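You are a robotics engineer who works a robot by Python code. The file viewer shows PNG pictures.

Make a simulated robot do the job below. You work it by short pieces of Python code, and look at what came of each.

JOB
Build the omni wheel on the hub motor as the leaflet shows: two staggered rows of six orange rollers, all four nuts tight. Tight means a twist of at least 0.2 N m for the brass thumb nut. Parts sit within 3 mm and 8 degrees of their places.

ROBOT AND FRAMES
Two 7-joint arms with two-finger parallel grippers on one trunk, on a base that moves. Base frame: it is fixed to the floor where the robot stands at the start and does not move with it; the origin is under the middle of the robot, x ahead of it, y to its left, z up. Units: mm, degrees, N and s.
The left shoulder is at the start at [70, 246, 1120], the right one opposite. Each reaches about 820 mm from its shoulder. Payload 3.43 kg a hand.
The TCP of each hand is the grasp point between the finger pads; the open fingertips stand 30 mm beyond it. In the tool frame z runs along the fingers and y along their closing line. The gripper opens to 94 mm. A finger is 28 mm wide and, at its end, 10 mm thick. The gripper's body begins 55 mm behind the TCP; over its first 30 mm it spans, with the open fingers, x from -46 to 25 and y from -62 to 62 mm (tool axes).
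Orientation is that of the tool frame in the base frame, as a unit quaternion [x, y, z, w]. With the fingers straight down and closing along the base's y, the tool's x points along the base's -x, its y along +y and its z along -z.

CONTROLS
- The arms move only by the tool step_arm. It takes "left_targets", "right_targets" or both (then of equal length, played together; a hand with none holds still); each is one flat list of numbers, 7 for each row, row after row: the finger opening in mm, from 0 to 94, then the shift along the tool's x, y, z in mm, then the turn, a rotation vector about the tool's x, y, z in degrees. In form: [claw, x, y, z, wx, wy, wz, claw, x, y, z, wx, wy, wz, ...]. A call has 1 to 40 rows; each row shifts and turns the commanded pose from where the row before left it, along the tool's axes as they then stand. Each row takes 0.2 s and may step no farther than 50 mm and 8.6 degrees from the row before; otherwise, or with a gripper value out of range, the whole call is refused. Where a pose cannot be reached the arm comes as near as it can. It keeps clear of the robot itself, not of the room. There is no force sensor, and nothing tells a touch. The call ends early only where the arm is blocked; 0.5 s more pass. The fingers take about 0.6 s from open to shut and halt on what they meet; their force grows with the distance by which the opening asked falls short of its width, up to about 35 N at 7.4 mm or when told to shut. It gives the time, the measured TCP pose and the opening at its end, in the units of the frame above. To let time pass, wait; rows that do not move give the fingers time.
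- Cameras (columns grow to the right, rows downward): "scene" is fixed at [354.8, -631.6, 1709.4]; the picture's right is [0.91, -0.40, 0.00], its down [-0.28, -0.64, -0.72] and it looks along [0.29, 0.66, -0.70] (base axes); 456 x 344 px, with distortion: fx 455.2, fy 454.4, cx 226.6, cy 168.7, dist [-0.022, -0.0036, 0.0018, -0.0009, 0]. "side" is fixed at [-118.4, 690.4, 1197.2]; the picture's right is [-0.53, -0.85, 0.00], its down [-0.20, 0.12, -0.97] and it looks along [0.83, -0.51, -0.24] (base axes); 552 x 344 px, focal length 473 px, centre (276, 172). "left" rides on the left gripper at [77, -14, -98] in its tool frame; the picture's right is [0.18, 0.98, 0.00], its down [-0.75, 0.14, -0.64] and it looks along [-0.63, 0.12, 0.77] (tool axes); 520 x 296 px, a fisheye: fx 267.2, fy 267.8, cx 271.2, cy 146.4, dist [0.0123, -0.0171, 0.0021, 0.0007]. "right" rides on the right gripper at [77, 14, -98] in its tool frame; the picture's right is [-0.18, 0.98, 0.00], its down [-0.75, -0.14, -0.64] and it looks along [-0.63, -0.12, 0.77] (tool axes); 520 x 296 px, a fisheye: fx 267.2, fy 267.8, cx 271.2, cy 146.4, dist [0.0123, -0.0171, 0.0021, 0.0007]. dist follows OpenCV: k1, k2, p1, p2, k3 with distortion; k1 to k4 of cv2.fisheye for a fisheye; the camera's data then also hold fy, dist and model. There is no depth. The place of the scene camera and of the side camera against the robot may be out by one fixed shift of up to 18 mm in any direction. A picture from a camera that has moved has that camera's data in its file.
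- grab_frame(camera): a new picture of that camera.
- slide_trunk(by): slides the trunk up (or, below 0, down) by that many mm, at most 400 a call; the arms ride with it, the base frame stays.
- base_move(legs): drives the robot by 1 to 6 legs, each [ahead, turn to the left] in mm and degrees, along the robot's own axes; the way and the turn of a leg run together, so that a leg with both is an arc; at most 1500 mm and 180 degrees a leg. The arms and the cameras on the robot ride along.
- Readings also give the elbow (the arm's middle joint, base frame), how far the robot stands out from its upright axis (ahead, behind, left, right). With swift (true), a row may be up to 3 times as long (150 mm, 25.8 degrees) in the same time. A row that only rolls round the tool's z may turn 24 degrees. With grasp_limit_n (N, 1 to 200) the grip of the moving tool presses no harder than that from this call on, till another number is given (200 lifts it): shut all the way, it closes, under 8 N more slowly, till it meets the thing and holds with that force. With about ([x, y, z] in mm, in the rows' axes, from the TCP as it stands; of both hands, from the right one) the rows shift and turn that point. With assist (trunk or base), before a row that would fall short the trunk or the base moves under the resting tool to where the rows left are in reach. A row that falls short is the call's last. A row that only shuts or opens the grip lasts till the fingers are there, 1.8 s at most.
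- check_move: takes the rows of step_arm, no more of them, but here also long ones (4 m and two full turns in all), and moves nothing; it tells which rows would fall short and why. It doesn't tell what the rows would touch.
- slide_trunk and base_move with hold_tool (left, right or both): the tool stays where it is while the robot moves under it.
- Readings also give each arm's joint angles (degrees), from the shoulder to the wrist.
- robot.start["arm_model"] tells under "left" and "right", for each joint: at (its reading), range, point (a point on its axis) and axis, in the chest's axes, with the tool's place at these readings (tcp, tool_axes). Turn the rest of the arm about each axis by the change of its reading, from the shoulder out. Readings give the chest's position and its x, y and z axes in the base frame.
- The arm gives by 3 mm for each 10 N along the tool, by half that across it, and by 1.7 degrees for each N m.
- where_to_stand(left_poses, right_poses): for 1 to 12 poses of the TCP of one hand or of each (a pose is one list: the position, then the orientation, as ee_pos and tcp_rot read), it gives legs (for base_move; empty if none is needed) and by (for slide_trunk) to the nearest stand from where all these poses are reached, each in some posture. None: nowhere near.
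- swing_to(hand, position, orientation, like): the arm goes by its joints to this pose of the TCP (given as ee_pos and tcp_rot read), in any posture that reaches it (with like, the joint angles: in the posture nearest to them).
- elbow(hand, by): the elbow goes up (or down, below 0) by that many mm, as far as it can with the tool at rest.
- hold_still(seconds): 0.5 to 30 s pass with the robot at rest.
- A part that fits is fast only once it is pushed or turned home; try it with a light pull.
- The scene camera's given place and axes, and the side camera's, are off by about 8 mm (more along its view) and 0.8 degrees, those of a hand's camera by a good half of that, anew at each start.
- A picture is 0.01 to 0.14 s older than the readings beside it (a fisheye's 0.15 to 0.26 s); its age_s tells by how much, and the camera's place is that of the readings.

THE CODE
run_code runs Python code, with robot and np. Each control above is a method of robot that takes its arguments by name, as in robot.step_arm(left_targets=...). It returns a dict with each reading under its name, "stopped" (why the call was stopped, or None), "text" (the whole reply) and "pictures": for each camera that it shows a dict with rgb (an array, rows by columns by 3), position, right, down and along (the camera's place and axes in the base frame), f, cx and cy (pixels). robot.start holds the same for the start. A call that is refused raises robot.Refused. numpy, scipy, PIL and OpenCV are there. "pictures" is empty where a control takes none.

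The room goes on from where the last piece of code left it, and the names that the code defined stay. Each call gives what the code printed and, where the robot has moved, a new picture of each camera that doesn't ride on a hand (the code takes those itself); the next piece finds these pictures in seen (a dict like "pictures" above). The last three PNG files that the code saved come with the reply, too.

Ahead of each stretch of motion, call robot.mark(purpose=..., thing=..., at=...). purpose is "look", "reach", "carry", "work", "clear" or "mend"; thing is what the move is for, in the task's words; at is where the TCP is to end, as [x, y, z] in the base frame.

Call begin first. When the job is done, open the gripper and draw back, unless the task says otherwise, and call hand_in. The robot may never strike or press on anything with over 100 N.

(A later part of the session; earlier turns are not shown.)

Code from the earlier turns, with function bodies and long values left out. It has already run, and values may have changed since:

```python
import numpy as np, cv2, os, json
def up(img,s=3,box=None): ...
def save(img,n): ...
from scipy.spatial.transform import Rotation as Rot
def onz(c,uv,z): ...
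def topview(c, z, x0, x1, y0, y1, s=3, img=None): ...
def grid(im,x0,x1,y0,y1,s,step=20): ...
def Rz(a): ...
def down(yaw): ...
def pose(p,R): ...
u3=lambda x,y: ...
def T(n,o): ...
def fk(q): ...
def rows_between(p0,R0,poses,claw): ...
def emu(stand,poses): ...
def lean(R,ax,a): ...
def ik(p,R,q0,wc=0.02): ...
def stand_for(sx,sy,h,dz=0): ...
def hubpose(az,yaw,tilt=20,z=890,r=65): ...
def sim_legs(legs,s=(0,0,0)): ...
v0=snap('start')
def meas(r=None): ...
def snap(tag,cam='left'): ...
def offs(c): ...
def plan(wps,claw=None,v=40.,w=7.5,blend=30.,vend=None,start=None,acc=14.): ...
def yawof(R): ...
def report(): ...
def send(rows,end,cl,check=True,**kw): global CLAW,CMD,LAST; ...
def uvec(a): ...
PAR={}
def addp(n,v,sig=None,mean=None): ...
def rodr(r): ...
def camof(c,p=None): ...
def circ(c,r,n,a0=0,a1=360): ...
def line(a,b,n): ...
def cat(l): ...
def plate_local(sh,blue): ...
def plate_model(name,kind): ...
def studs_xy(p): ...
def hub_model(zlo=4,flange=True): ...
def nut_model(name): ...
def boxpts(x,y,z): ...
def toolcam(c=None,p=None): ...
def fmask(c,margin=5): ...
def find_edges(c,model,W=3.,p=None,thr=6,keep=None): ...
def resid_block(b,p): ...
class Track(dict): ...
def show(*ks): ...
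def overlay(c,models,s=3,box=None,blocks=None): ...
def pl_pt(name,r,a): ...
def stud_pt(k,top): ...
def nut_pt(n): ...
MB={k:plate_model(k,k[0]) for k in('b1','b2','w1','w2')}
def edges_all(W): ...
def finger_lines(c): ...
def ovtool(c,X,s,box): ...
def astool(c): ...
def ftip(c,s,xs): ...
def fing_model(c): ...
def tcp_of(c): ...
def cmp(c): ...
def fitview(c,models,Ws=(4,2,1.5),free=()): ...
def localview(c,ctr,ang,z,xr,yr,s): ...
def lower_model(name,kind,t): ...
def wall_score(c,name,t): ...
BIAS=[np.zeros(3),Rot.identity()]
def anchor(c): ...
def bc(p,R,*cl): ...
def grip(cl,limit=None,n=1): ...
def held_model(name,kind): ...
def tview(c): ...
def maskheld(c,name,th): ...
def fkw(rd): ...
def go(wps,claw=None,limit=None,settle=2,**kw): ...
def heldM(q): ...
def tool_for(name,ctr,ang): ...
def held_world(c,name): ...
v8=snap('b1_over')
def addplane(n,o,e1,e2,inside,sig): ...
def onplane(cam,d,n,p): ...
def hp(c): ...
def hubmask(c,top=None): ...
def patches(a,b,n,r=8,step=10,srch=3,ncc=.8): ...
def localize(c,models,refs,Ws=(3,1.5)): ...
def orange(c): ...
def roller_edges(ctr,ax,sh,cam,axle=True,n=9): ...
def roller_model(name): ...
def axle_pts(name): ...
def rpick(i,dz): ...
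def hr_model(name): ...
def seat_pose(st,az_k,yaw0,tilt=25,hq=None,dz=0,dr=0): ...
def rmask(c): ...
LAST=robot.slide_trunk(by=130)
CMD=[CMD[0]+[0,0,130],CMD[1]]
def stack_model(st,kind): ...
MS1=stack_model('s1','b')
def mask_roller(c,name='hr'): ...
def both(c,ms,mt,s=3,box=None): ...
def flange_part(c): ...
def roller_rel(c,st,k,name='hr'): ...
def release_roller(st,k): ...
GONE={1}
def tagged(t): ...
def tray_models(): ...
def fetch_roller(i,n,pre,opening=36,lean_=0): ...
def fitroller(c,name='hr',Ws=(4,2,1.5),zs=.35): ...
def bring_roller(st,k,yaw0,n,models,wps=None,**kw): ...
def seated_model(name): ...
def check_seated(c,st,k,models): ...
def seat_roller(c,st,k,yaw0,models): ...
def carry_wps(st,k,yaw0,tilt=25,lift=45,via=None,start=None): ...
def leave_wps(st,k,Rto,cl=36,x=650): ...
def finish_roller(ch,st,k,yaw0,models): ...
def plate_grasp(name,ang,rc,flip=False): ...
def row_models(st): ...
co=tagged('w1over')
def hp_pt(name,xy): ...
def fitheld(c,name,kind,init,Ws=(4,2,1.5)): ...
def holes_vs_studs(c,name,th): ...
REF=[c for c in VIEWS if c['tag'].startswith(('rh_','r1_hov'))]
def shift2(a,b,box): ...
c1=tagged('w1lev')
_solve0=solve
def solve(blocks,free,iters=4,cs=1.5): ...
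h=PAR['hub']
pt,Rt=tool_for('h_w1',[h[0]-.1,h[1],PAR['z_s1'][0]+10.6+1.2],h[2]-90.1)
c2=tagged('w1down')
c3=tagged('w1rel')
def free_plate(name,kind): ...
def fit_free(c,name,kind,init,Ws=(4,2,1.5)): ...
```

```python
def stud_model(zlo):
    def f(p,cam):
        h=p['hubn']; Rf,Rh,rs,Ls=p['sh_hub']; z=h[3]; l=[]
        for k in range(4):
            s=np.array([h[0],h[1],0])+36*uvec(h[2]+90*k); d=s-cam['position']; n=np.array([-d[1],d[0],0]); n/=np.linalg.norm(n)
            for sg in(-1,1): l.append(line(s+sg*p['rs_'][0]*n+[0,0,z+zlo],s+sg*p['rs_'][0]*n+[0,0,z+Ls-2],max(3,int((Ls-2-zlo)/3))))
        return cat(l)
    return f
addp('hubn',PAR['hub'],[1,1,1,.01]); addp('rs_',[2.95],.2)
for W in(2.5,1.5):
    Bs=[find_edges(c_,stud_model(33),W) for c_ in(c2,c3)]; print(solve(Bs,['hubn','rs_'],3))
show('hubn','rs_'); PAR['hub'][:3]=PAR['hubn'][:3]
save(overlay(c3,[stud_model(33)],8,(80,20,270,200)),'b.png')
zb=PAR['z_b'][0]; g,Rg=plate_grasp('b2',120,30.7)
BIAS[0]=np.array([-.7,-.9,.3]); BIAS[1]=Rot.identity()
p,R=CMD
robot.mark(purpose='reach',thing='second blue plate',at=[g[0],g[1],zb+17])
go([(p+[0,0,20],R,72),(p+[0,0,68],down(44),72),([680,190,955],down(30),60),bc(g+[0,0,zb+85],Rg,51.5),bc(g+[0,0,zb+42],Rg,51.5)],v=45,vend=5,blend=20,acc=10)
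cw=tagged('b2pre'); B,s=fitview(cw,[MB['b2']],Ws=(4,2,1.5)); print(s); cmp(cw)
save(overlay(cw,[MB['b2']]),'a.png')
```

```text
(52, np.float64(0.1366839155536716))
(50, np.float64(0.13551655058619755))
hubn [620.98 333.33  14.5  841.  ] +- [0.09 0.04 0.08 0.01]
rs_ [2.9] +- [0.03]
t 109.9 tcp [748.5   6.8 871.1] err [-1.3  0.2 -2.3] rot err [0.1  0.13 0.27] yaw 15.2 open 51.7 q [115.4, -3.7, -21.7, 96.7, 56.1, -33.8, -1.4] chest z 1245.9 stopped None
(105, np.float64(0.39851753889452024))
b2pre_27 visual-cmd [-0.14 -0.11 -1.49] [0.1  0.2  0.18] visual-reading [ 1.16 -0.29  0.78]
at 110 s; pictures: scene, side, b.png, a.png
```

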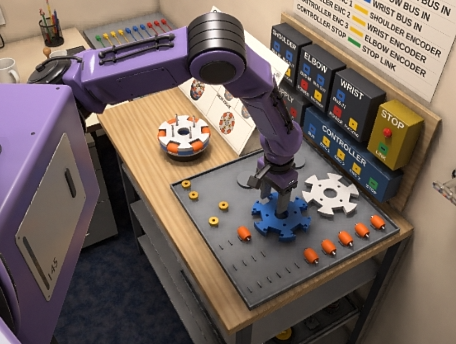

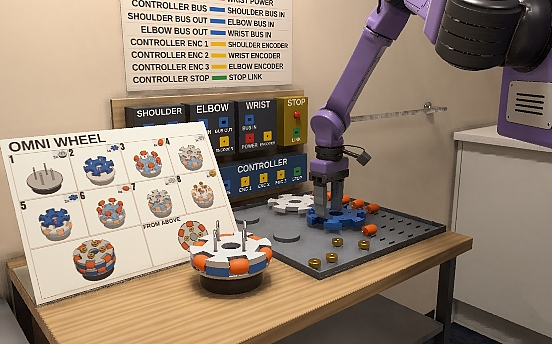

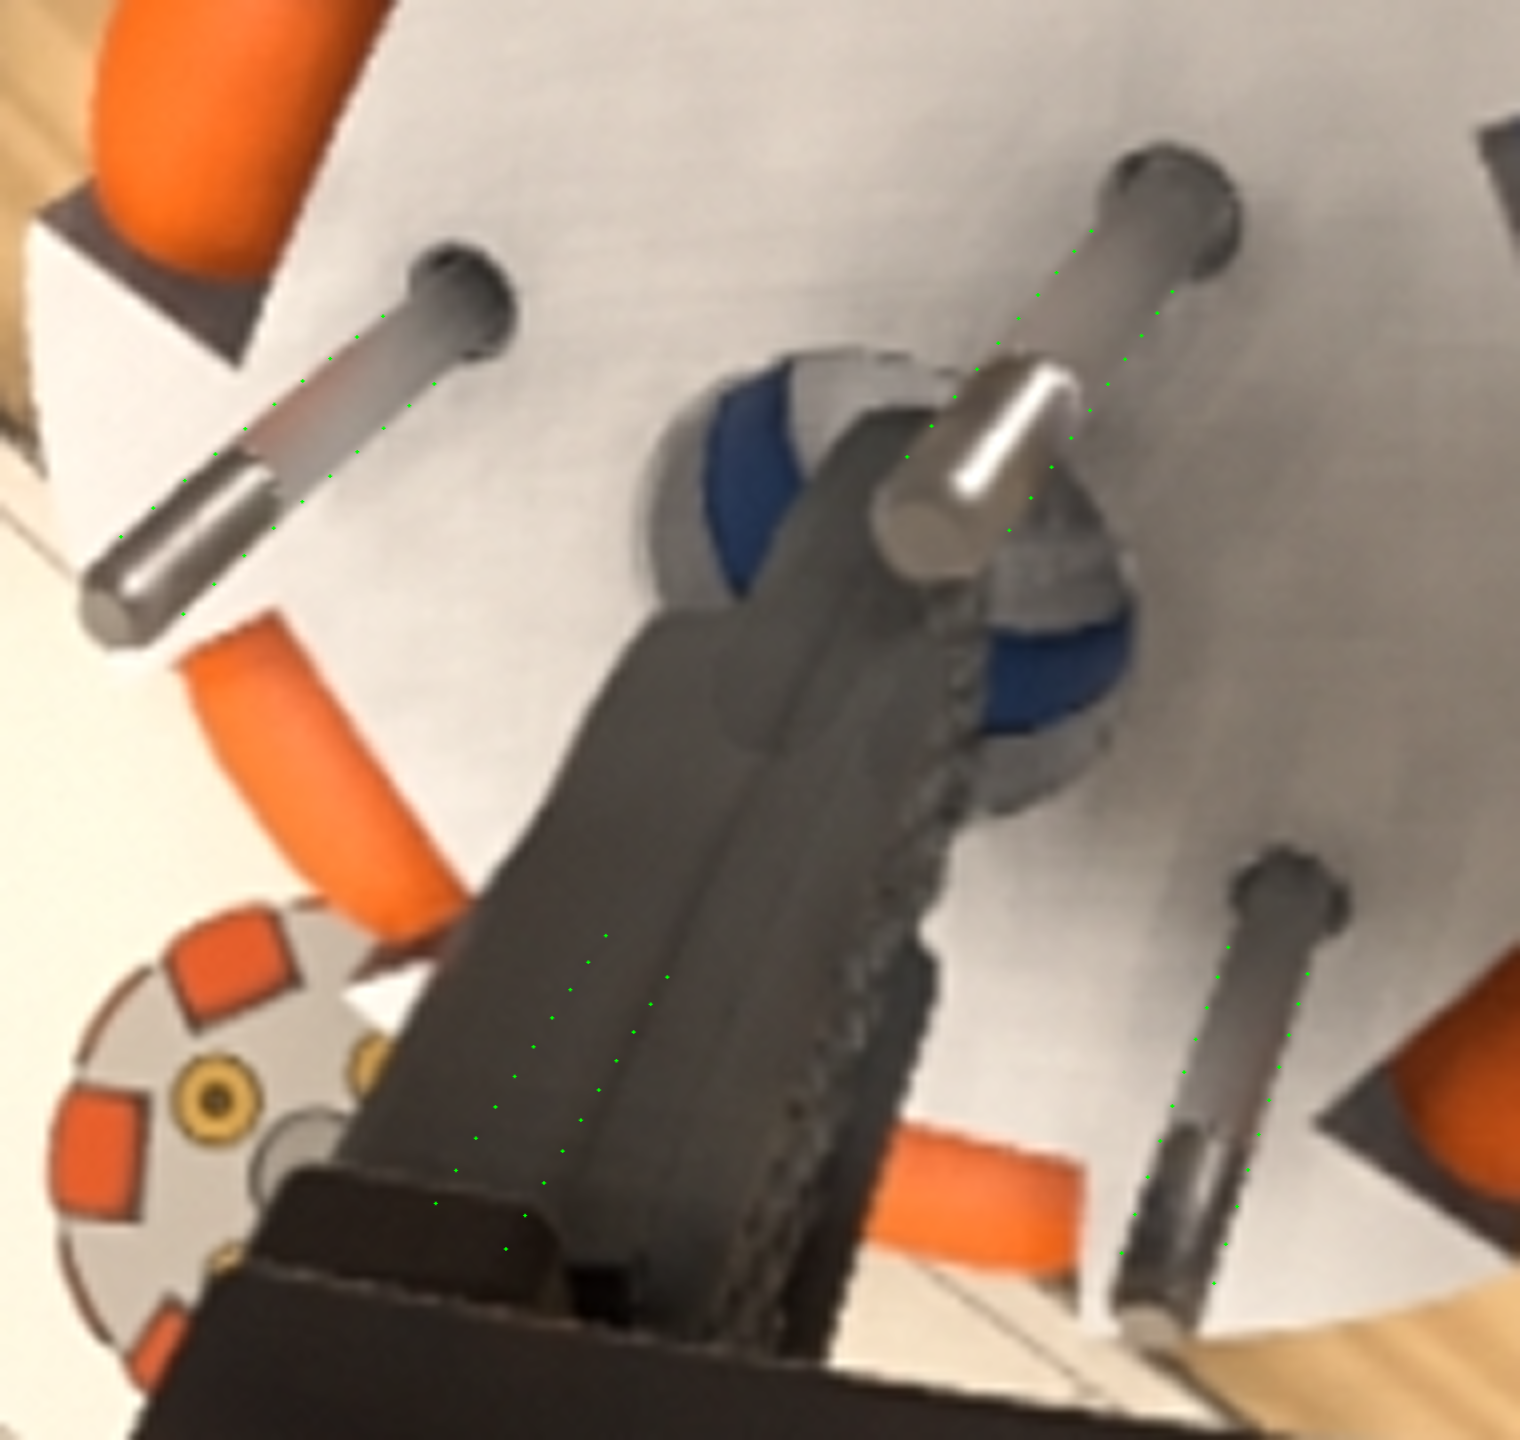

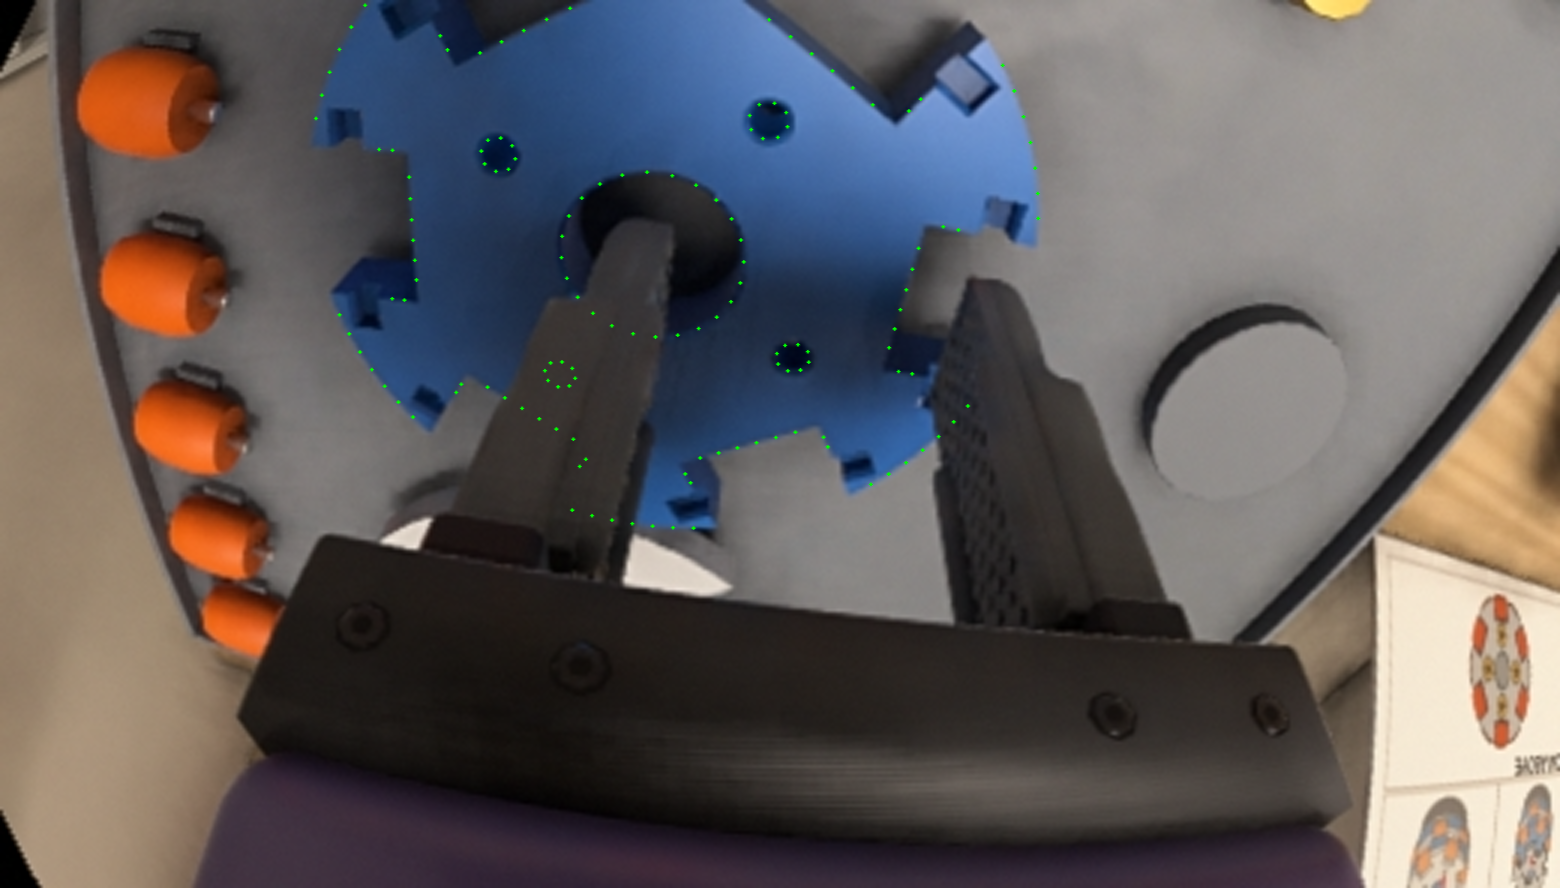

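```python
anchor(cw)
go([bc(g+[0,0,zb+34],Rg),bc(g+[0,0,zb+17],Rg)],v=9,blend=3,vend=2,settle=0)
grip(20); GONE.add('b2')
cg=tagged('b2grip'); fitheld(cg,'h_b2','b',[0,-30.9,17,0,0,30.])
assert 36<LAST['left_opening']<40
h=PAR['hub']; top=908.7
pt,Rt=tool_for('h_b2',[h[0],h[1],top+16+7],h[2]); print(pt,yawof(Rt))
robot.mark(purpose='carry',thing='second blue plate',at=[pt[0],pt[1],868.9+16+17])
BIAS[0]=np.array([-.9,-.7,-.8]); BIAS[1]=Rot.from_rotvec([.2,.15,.25],degrees=True)
p,R=CMD
go([(p+[0,0,55],R),([680,160,958],down(30)),bc(pt,Rt)],v=40,vend=5,blend=22,acc=10)
co2=tagged('b2over'); fitheld(co2,'h_b2','b',PAR['h_b2']); maskheld(co2,'h_b2',16); co2['top']=46
Bo=localize(co2,[],[co,c1,c3,v0,v8]); print(held_world(co2,'h_b2')); holes_vs_studs(co2,'h_b2',16)
save(both(co2,[free_plate('s2','w')],[held_model('h_b2','b')]),'a.png')
```

```text
t 111.2 tcp [750.6   6.2 849.7] err [ 1.4  0.4 -0.5] rot err [0.22 0.21 0.45] yaw 15.2 open 51.7 q [111.8, -2.6, -20.7, 94.1, 56.1, -31.9, -2.0] chest z 1245.9 stopped None
t 111.7 tcp [749.3   5.8 850. ] err [ 0.1 -0.  -0.2] rot err [-0.08 -0.17  0.34] yaw 15.1 open 37.4 q [112.2, -2.3, -20.3, 94.8, 56.2, -30.9, -3.0] chest z 1245.9 stopped None
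held (86, np.float64(0.2893257425125591))
h_b2 [  0.84 -31.47  17.71   0.15   0.13  31.52] +- [0.05 0.05 0.08 0.1  0.11 0.08]
[598.91463952 355.72103367 949.49472013] 46.02061150665797
t 115.2 tcp [599.6 356.4 947.8] err [-0.2 -0.  -2.5] rot err [ 0.36  0.16 -0.13] yaw 45.6 open 37.4 q [140.9, 32.7, -62.7, 111.5, 54.2, -35.8, -26.3] chest z 1245.8 stopped None
held (94, np.float64(0.2972374942124203))
h_b2 [  0.41 -31.48  17.91   0.18  -0.03  30.85] +- [0.05 0.04 0.08 0.1  0.11 0.08]
loc (0, 0) 601 [0.15 0.1  0.1  0.03 0.03 0.01]
b2over_29 visual-cmd [-1.75 -1.64 -1.47] [ 0.44  0.13 -0.05] visual-reading [-1.53 -1.62  1.03]
(array([620.3236651 , 332.6478592 , 930.74834289]), np.float64(14.869339575427048), array([-0.00276159, -0.00587038,  0.99997896]))
hole 0 stud 0 [-0.68 -0.36  6.9 ]
hole 1 stud 1 [-0.83 -0.65  6.93]
hole 2 stud 2 [-0.54 -0.81  6.6 ]
hole 3 stud 3 [-0.39 -0.52  6.57]
at 115 s; pictures: scene, side, a.png
```

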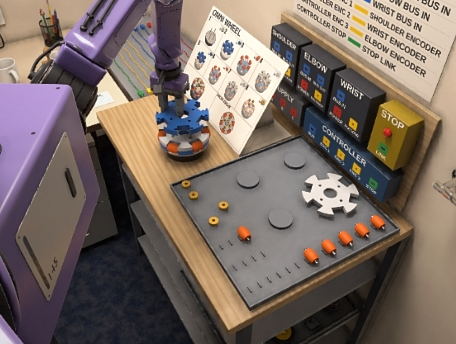

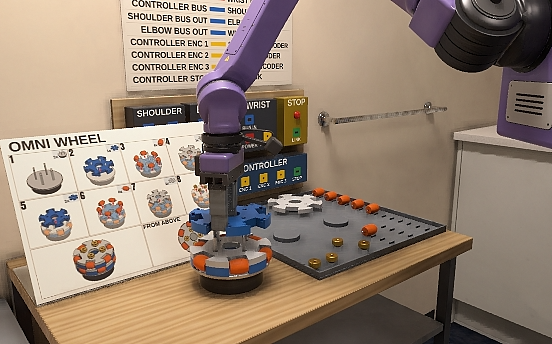

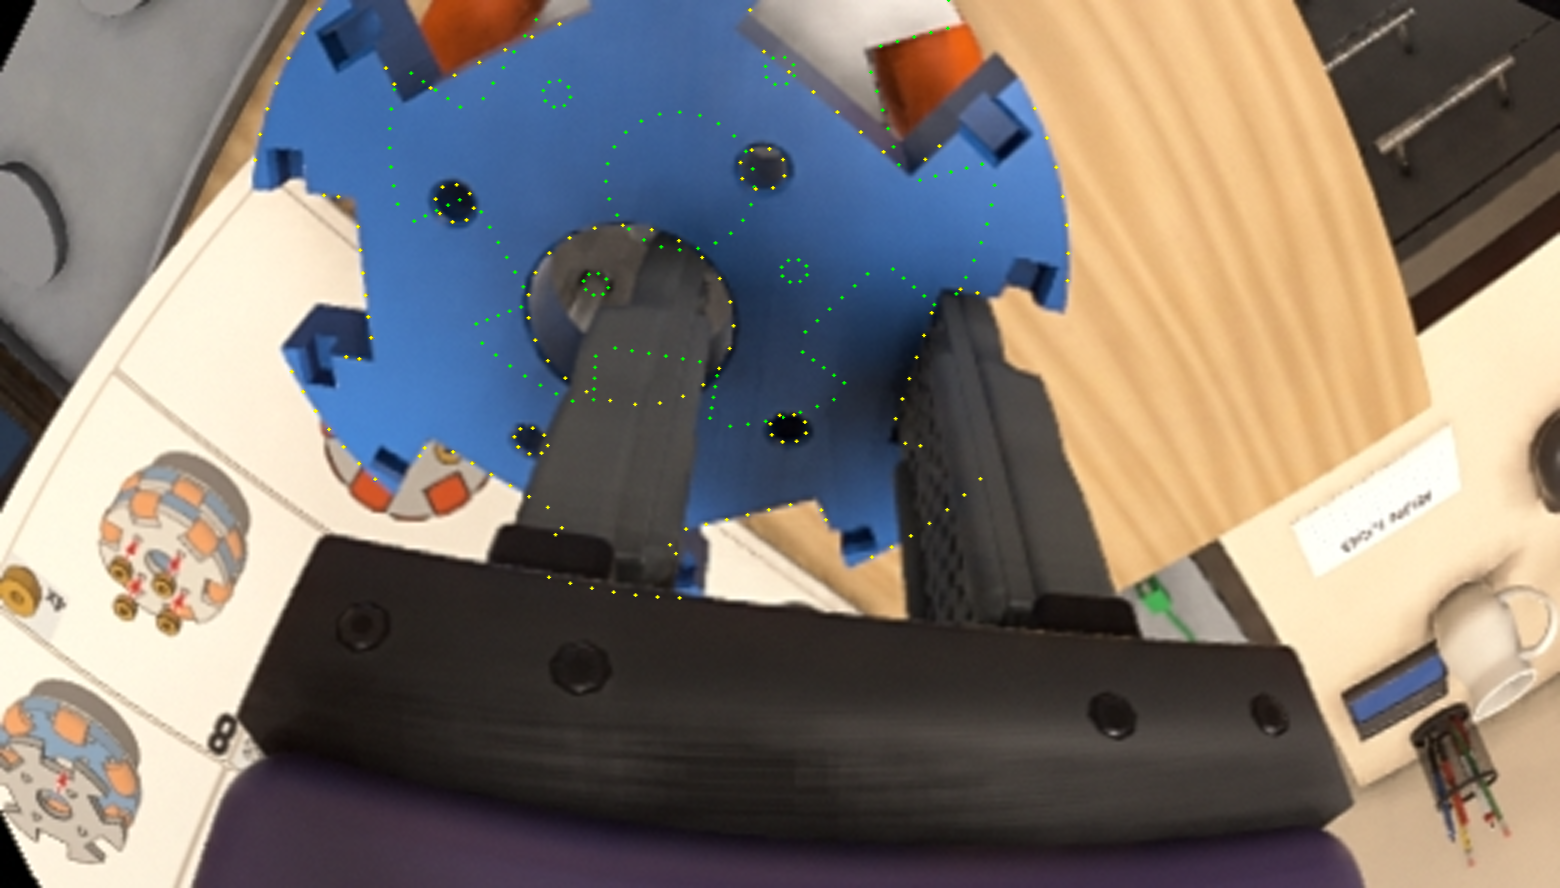

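```python
anchor(co2)
p1,R1_=tool_for('h_b2',[h[0],h[1],top+16+2.5],h[2]); p2,_=tool_for('h_b2',[h[0],h[1],top+16-6],h[2])
go([bc(p1,R1_),bc(p2,R1_)],v=2.5,blend=.5)
c4=tagged('b2in'); fitheld(c4,'h_b2','b',PAR['h_b2']); maskheld(c4,'h_b2',16); c4['top']=46
Bo=localize(c4,[],[co2,c1,c3,v0]); print(held_world(c4,'h_b2')); holes_vs_studs(c4,'h_b2',16)
o_,a_,n_=held_world(c4,'h_b2')
if o_[2]<top+16-3.5 and n_[2]>.9998 and np.hypot(*(o_[:2]-h[:2]))<1.2:
    anchor(c4); p1,R1_=tool_for('h_b2',[h[0],h[1],868.9+16-.2],h[2])
    go([bc(p1,R1_)],v=7,acc=3.5,vend=1.5)
    c5=tagged('b2down'); fitheld(c5,'h_b2','b',PAR['h_b2']); maskheld(c5,'h_b2',16); c5['top']=46
    Bo=localize(c5,[],[c4,c1,c3,v0]); print(held_world(c5,'h_b2')); save(up(c5['rgb'],3),'a.png')
```

```text
t 116.9 tcp [600.4 357.4 937.1] err [-0.3  0.1 -1.1] rot err [0.03 0.1  0.14] yaw 45.5 open 37.4 q [140.0, 34.9, -61.4, 110.0, 54.0, -35.1, -26.7] chest z 1245.8 stopped None
held (92, np.float64(0.294954482851271))
h_b2 [  0.42 -31.51  17.89   0.14  -0.06  30.82] +- [0.05 0.05 0.08 0.1  0.11 0.08]
loc (0, 0) 638 [0.13 0.09 0.09 0.03 0.03 0.01]
b2in_30 visual-cmd [-1.19 -1.32 -1.18] [ 0.15 -0.04  0.1 ] visual-reading [-0.93 -1.37 -0.1 ]
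(array([621.65600983, 333.58845233, 919.1869705 ]), np.float64(14.679794616150865), array([-0.00271258,  0.00429223,  0.99998711]))
hole 0 stud 0 [ 0.69  0.3  -4.75]
hole 1 stud 1 [ 0.61  0.16 -4.98]
hole 2 stud 2 [ 0.76  0.09 -4.86]
hole 3 stud 3 [ 0.83  0.23 -4.63]
t 118.7 tcp [599.  356.5 904.8] err [-1.1 -0.6  1. ] rot err [-0.21 -0.05  0.32] yaw 45.5 open 37.4 q [137.4, 40.3, -57.5, 107.4, 53.5, -30.5, -28.9] chest z 1245.8 stopped None
held (84, np.float64(0.2828059483078406))
h_b2 [  0.37 -31.48  17.78   0.13   0.13  30.96] +- [0.05 0.05 0.09 0.1  0.11 0.08]
loc (0, 0) 659 [0.13 0.09 0.1  0.03 0.03 0.01]
b2down_31 visual-cmd [-0.95 -0.84 -0.46] [-0.02 -0.08  0.22] visual-reading [ 0.16 -0.26 -1.41]
(array([621.30108457, 333.85055886, 885.6115432 ]), np.float64(14.480770099153712), array([0.00177335, 0.00507986, 0.99998553]))
at 119 s; pictures: scene, side, a.png
```

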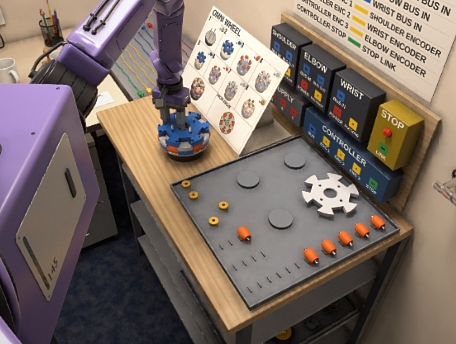

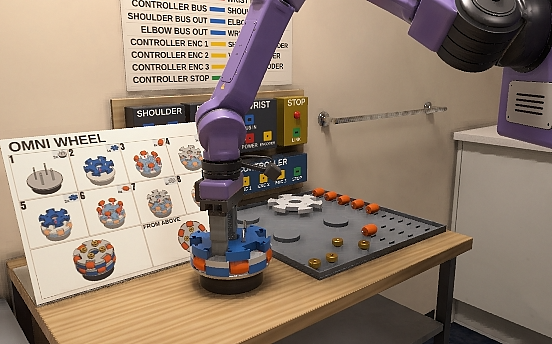

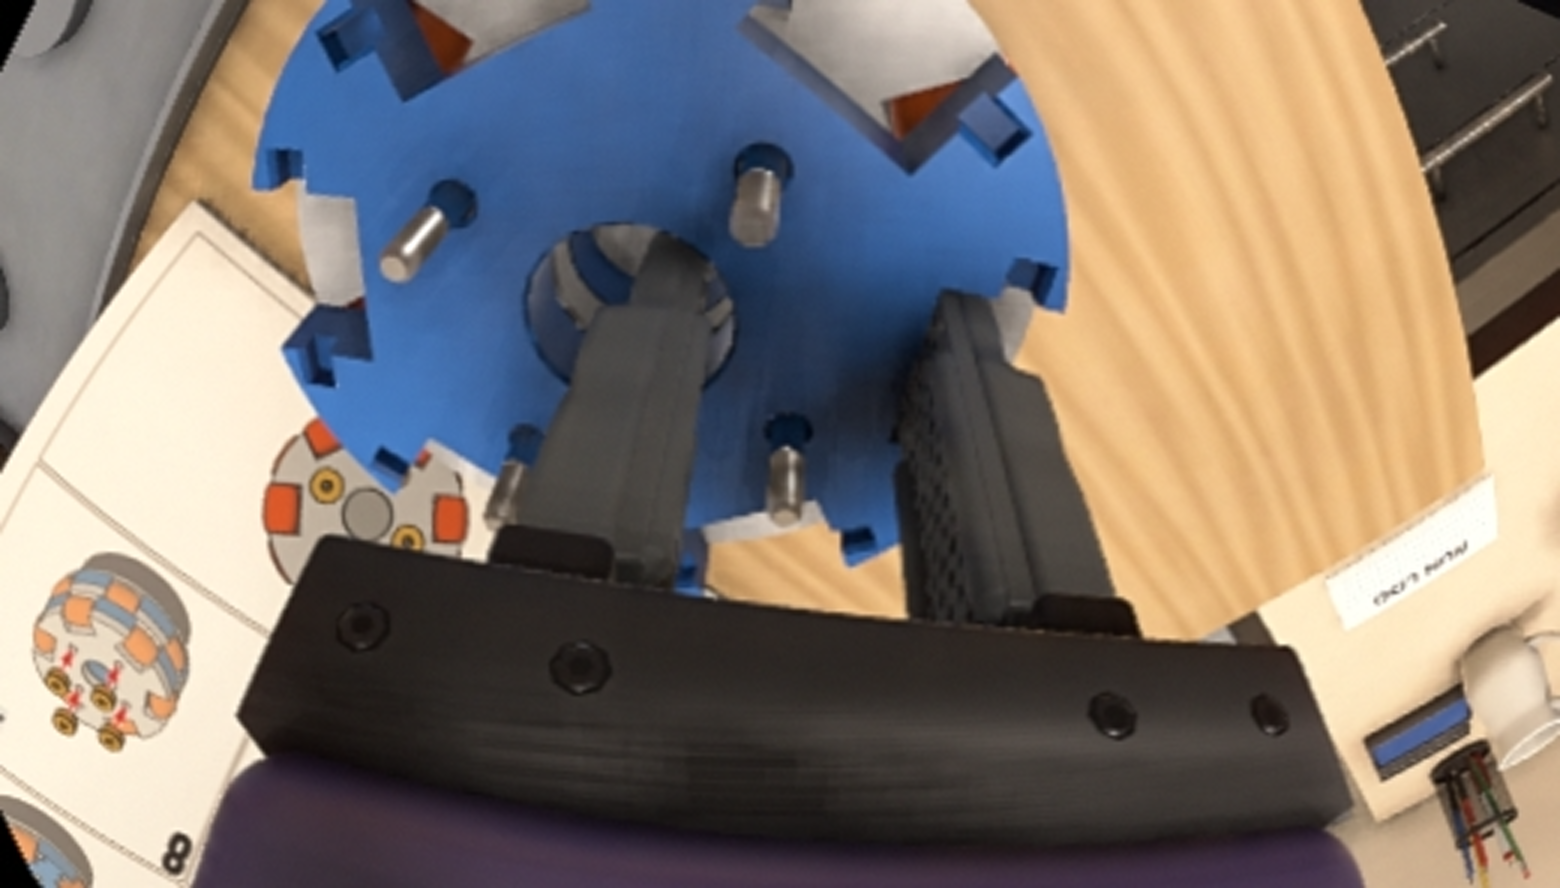

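```python
robot.mark(purpose='clear',thing='second blue plate',at=list(CMD[0]+[0,0,45]))
grip(49); send([[49,0,0,0,0,0,0]],CMD,49,check=False)
c6=tagged('b2rel'); c6['mask']=fmask(c6); c6['top']=46
Bo=localize(c6,[],[c5,c3,c1,v0]); Bf=fit_free(c6,'s3f','b',[621.3,333.8,14.5,885.3,0,0])
for W in(2.5,1.5):
    Bs=[find_edges(c_,stud_model(50),W) for c_ in(c5,c6)]; print(solve(Bs,['hubn'],3))
show('hubn'); PAR['hub'][:3]=PAR['hubn'][:3]
q=PAR['s3f']; addp('s3',q[:3]); addp('z_s3',[q[3]]); MS3=stack_model('s3','b'); MH3=stud_model(50)
assert abs(q[3]-885.2)<1 and np.abs(q[4:]).max()<.7
p,R=CMD
c=fetch_roller(3,7,lambda Rp:[(p+[0,0,18],R,49),(p+[0,0,52],R,49),([650,190,950],down(-15),40)])
for k,y0 in[(3,-75),(4,-15),(2,-135),(2,44)]:
    rows,_,_=plan(carry_wps('s3',k,y0),v=45,vend=6,blend=20)
    print(k,y0,len(rows),robot.check_move(left_targets=[float(x) for r_ in rows for x in r_])['text'][:200])
```

```text
t 119.3 tcp [599.2 356.5 904.7] err [-0.9 -0.6  0.9] rot err [-0.21 -0.05  0.32] yaw 45.5 open 49.2 q [137.3, 40.3, -57.5, 107.3, 53.4, -30.5, -28.9] chest z 1245.9 stopped None
t 119.6 tcp [599.2 356.5 904.6] err [-0.9 -0.6  0.8] rot err [-0.21 -0.05  0.32] yaw 45.5 open 49.2 q [137.3, 40.3, -57.5, 107.3, 53.4, -30.6, -28.9] chest z 1245.8 stopped None
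loc (0, 0) 661 [0.12 0.08 0.09 0.03 0.03 0.01]
b2rel_32 visual-cmd [-0.68 -0.76 -0.61] [ 0.04 -0.12  0.21] visual-reading [ 0.22 -0.18 -1.37]
(82, np.float64(0.26038831435126336))
s3f [621.26 333.74  14.54 885.28   0.1   -0.21] +- [0.05 0.05 0.08 0.08 0.1  0.11]
(24, np.float64(0.46883332254014126))
(20, np.float64(0.2847766811660122))
hubn [620.93 333.34  14.39 841.  ] +- [0.12 0.08 0.14 0.01]
t 124.7 tcp [650.7 -35.9 842. ] err [ 0.4 -0.3 -1.2] rot err [0.15 0.17 0.15] yaw -82.6 open 36.7 q [119.4, 2.8, -4.3, 112.5, 20.4, -8.6, -78.3] chest z 1245.5 stopped None
(135, np.float64(0.22639349036413992))
rp_33 visual-cmd [-0.2  -1.93  0.01] [ 0.19  0.15 -0.03] visual-reading [-0.64 -1.6   1.22]
roller in tool frame [ 0.72  0.06 24.51] moved est [ 0.01  0.07 -0.36]
t 125.4 tcp [650.9 -35.9 842. ] err [ 0.6 -0.3 -1.2] rot err [0.15 0.17 0.15] yaw -82.6 open 23.9 q [119.4, 2.8, -4.3, 112.5, 20.4, -8.7, -78.3] chest z 1245.4 stopped None
3 -75 14 every row is in reach
4 -15 14 every row is in reach
2 -135 15 left hand would fall short: row 8, 9, 10, 11, 12, 13 (row 8: joint 1, 7 at its end (1 is at the shoulder); short by 5.0 mm and 1.0 degrees; another posture of the arm reaches the last pose; with assis
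2 44 22 every row is in reach
at 125 s; pictures: scene, side
```

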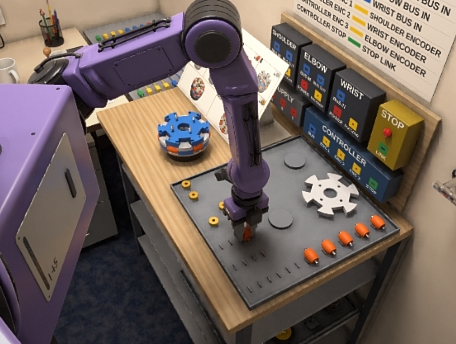

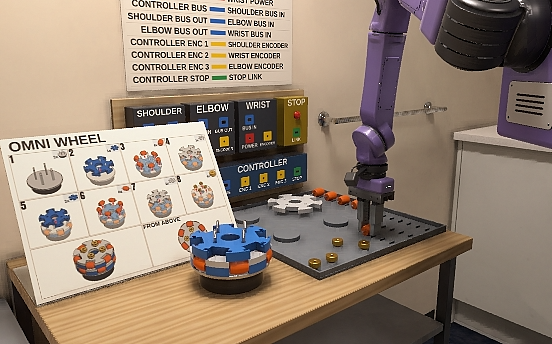

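```python
M3=[MS3,MH3]
ch=bring_roller('s3',3,-75,7,M3)
```

```text
t 129.2 tcp [545.9 313.9 918.2] err [-0.7 -0.5 -0.3] rot err [-0.04  0.19  0.2 ] yaw -75.3 open 23.9 q [155.4, 42.7, -71.6, 133.5, -61.2, 38.6, -83.5] chest z 1247.1 stopped None
roller in hand (34, np.float64(0.30925669813712436)) [ 0.48 -0.13 24.41 -0.95 -0.52]
(107, np.float64(0.37060777583094057))
rh_34 visual-cmd [-0.9  -0.41 -0.79] [-0.18  0.13  0.08] visual-reading [-0.25  0.11 -0.49]
roller vs seat: radial 4.01 axial -0.32 centre above plate top 10.21; axis radial 0.2 deg, pitch -1.2 deg
at 129 s; pictures: scene, side, a.png
```

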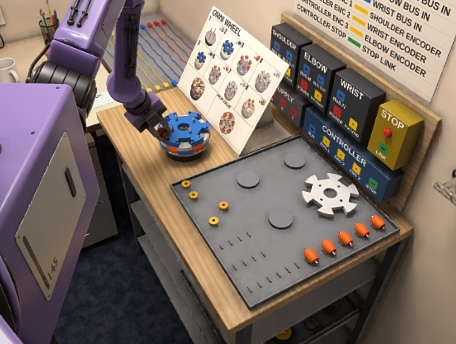

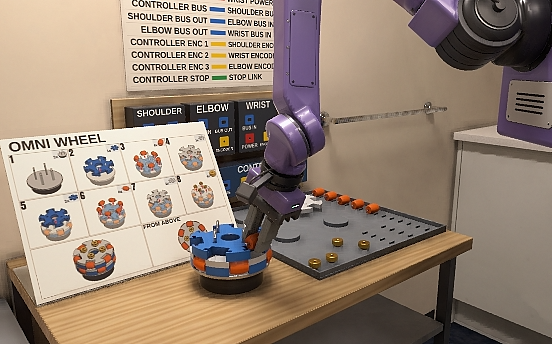

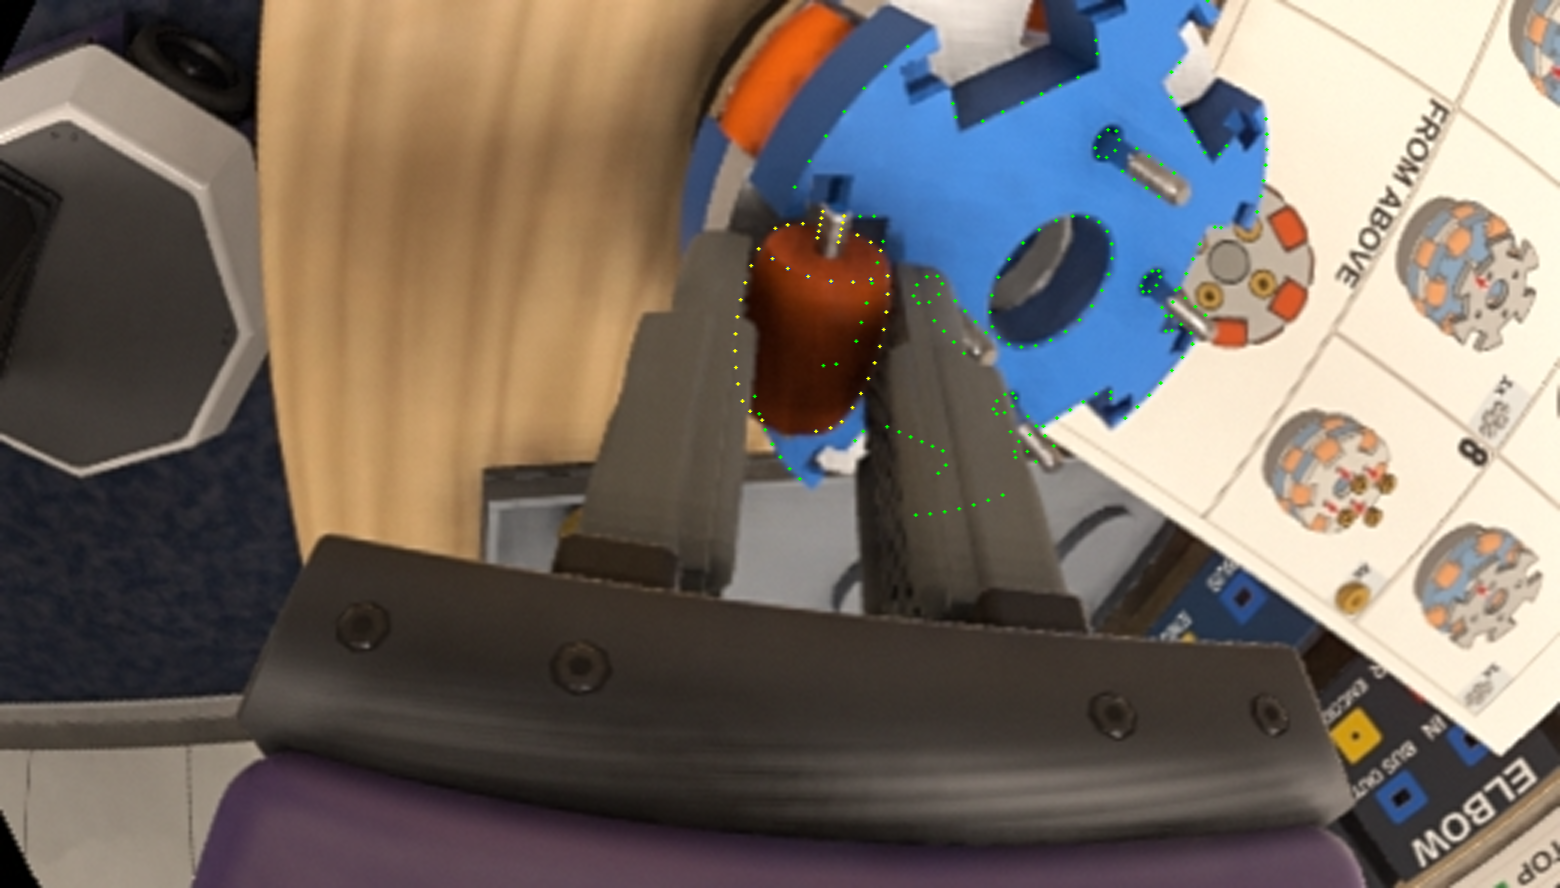

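```python
cam=camof(ch)
for xy,z in[((135,25),60),((245,110),60),((245,110),0),((200,55),120),((92,45),150),((245,155),150),((80,476),150),((222,440),150)]:
    X=onz(cam,u3(*xy),z)[0]; l=Rz(24.9).apply(X-[165.5,-122,0]); print(xy,z,X.round(),'robot frame',l.round(),np.hypot(*l[:2]).round())
finish_roller(ch,'s3',3,-75,M3)
c=fetch_roller(7,8,lambda R:leave_wps('s3',3,R))
ch=bring_roller('s3',4,-15,8,M3)
```

```text
(135, 25) 60 [181. 132.  60.] robot frame [-93. 237.  60.] 255.0
(245, 110) 60 [335.  44.  60.] robot frame [ 84. 222.  60.] 237.0
(245, 110) 0 [326.  23.  -0.] robot frame [ 85. 199.  -0.] 216.0
(200, 55) 120 [282. 121. 120.] robot frame [  4. 269. 120.] 269.0
(92, 45) 150 [160. 132. 150.] robot frame [-112.  228.  150.] 254.0
(245, 155) 150 [355.  26. 150.] robot frame [110. 214. 150.] 241.0
(80, 476) 150 [ 114. -442.  150.] robot frame [  88. -312.  150.] 324.0
(222, 440) 150 [ 339. -364.  150.] robot frame [ 259. -147.  150.] 298.0
t 130.3 tcp [550.3 313.7 907.6] err [-0.2 -1.1 -0.1] rot err [-0.03 -0.14  0.15] yaw -75.8 open 23.9 q [149.1, 43.3, -67.3, 132.5, -59.2, 42.3, -84.3] chest z 1245.0 stopped None
(105, np.float64(0.39059298136681686))
ri_35 visual-cmd [-0.93 -1.23  0.42] [-0.16 -0.21  0.13] visual-reading [-0.71 -0.1   0.48]
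roller vs seat: radial 0.10 axial 0.80 centre above plate top 0.69; axis radial 0.1 deg, pitch -0.1 deg
t 131.2 tcp [549.2 314.  906.6] err [ 0.1 -0.5 -0.4] rot err [-0.11 -0.07  0.13] yaw -75.8 open 31.0 q [149.0, 43.5, -67.4, 132.4, -59.3, 42.5, -84.5] chest z 1245.0 stopped None
seated: radial,axial,z,yaw,pitch [ 1.   0.1  0.8 -1.5 -1.1] (29, np.float64(0.6251277102789231))
t 135.1 tcp [ 771.  -155.7  843.7] err [1.4 0.2 0.5] rot err [-0.24 -0.1   0.13] yaw -83.0 open 35.9 q [104.5, 10.6, 16.8, 73.5, -22.2, -41.9, -25.6] chest z 1244.7 stopped None
(74, np.float64(0.8977003870204718))
rp_37 visual-cmd [ 1.28 -1.03  0.01] [-0.1   0.07  0.13] visual-reading [-0.08 -1.19 -0.48]
roller in tool frame [ 0.04 -1.92 24.51] moved est [-0.36 -0.06  1.38]
t 135.6 tcp [ 769.9 -154.6  844.6] err [2.2 1.4 0.9] rot err [-0.15 -0.17  0.13] yaw -83.0 open 35.9 q [104.8, 10.5, 16.6, 74.2, -22.5, -41.3, -25.4] chest z 1244.7 stopped None
t 136.5 tcp [ 769.6 -154.8  844.5] err [1.9 1.2 0.8] rot err [-0.15 -0.17  0.13] yaw -83.0 open 23.9 q [104.9, 10.5, 16.6, 74.2, -22.4, -41.5, -25.4] chest z 1244.7 stopped None
t 140.2 tcp [601.1 260.4 919. ] err [0.5 0.6 0.1] rot err [0.21 0.2  0.09] yaw -15.5 open 23.9 q [124.7, 9.0, -40.1, 131.7, -22.3, 13.9, -4.6] chest z 1244.7 stopped None
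roller in hand (36, np.float64(0.3419178914351829)) [ 0.38 -0.22 24.96 -1.01 -1.2 ]
(118, np.float64(0.41599684417676813))
rh_38 visual-cmd [ 0.29 -0.41 -0.82] [0.08 0.03 0.06] visual-reading [-0.23 -1.03 -0.88]
roller vs seat: radial 2.73 axial -0.23 centre above plate top 10.14; axis radial 0.7 deg, pitch -1.4 deg
at 140 s; pictures: scene, side, c.png, b.png, a.png
```

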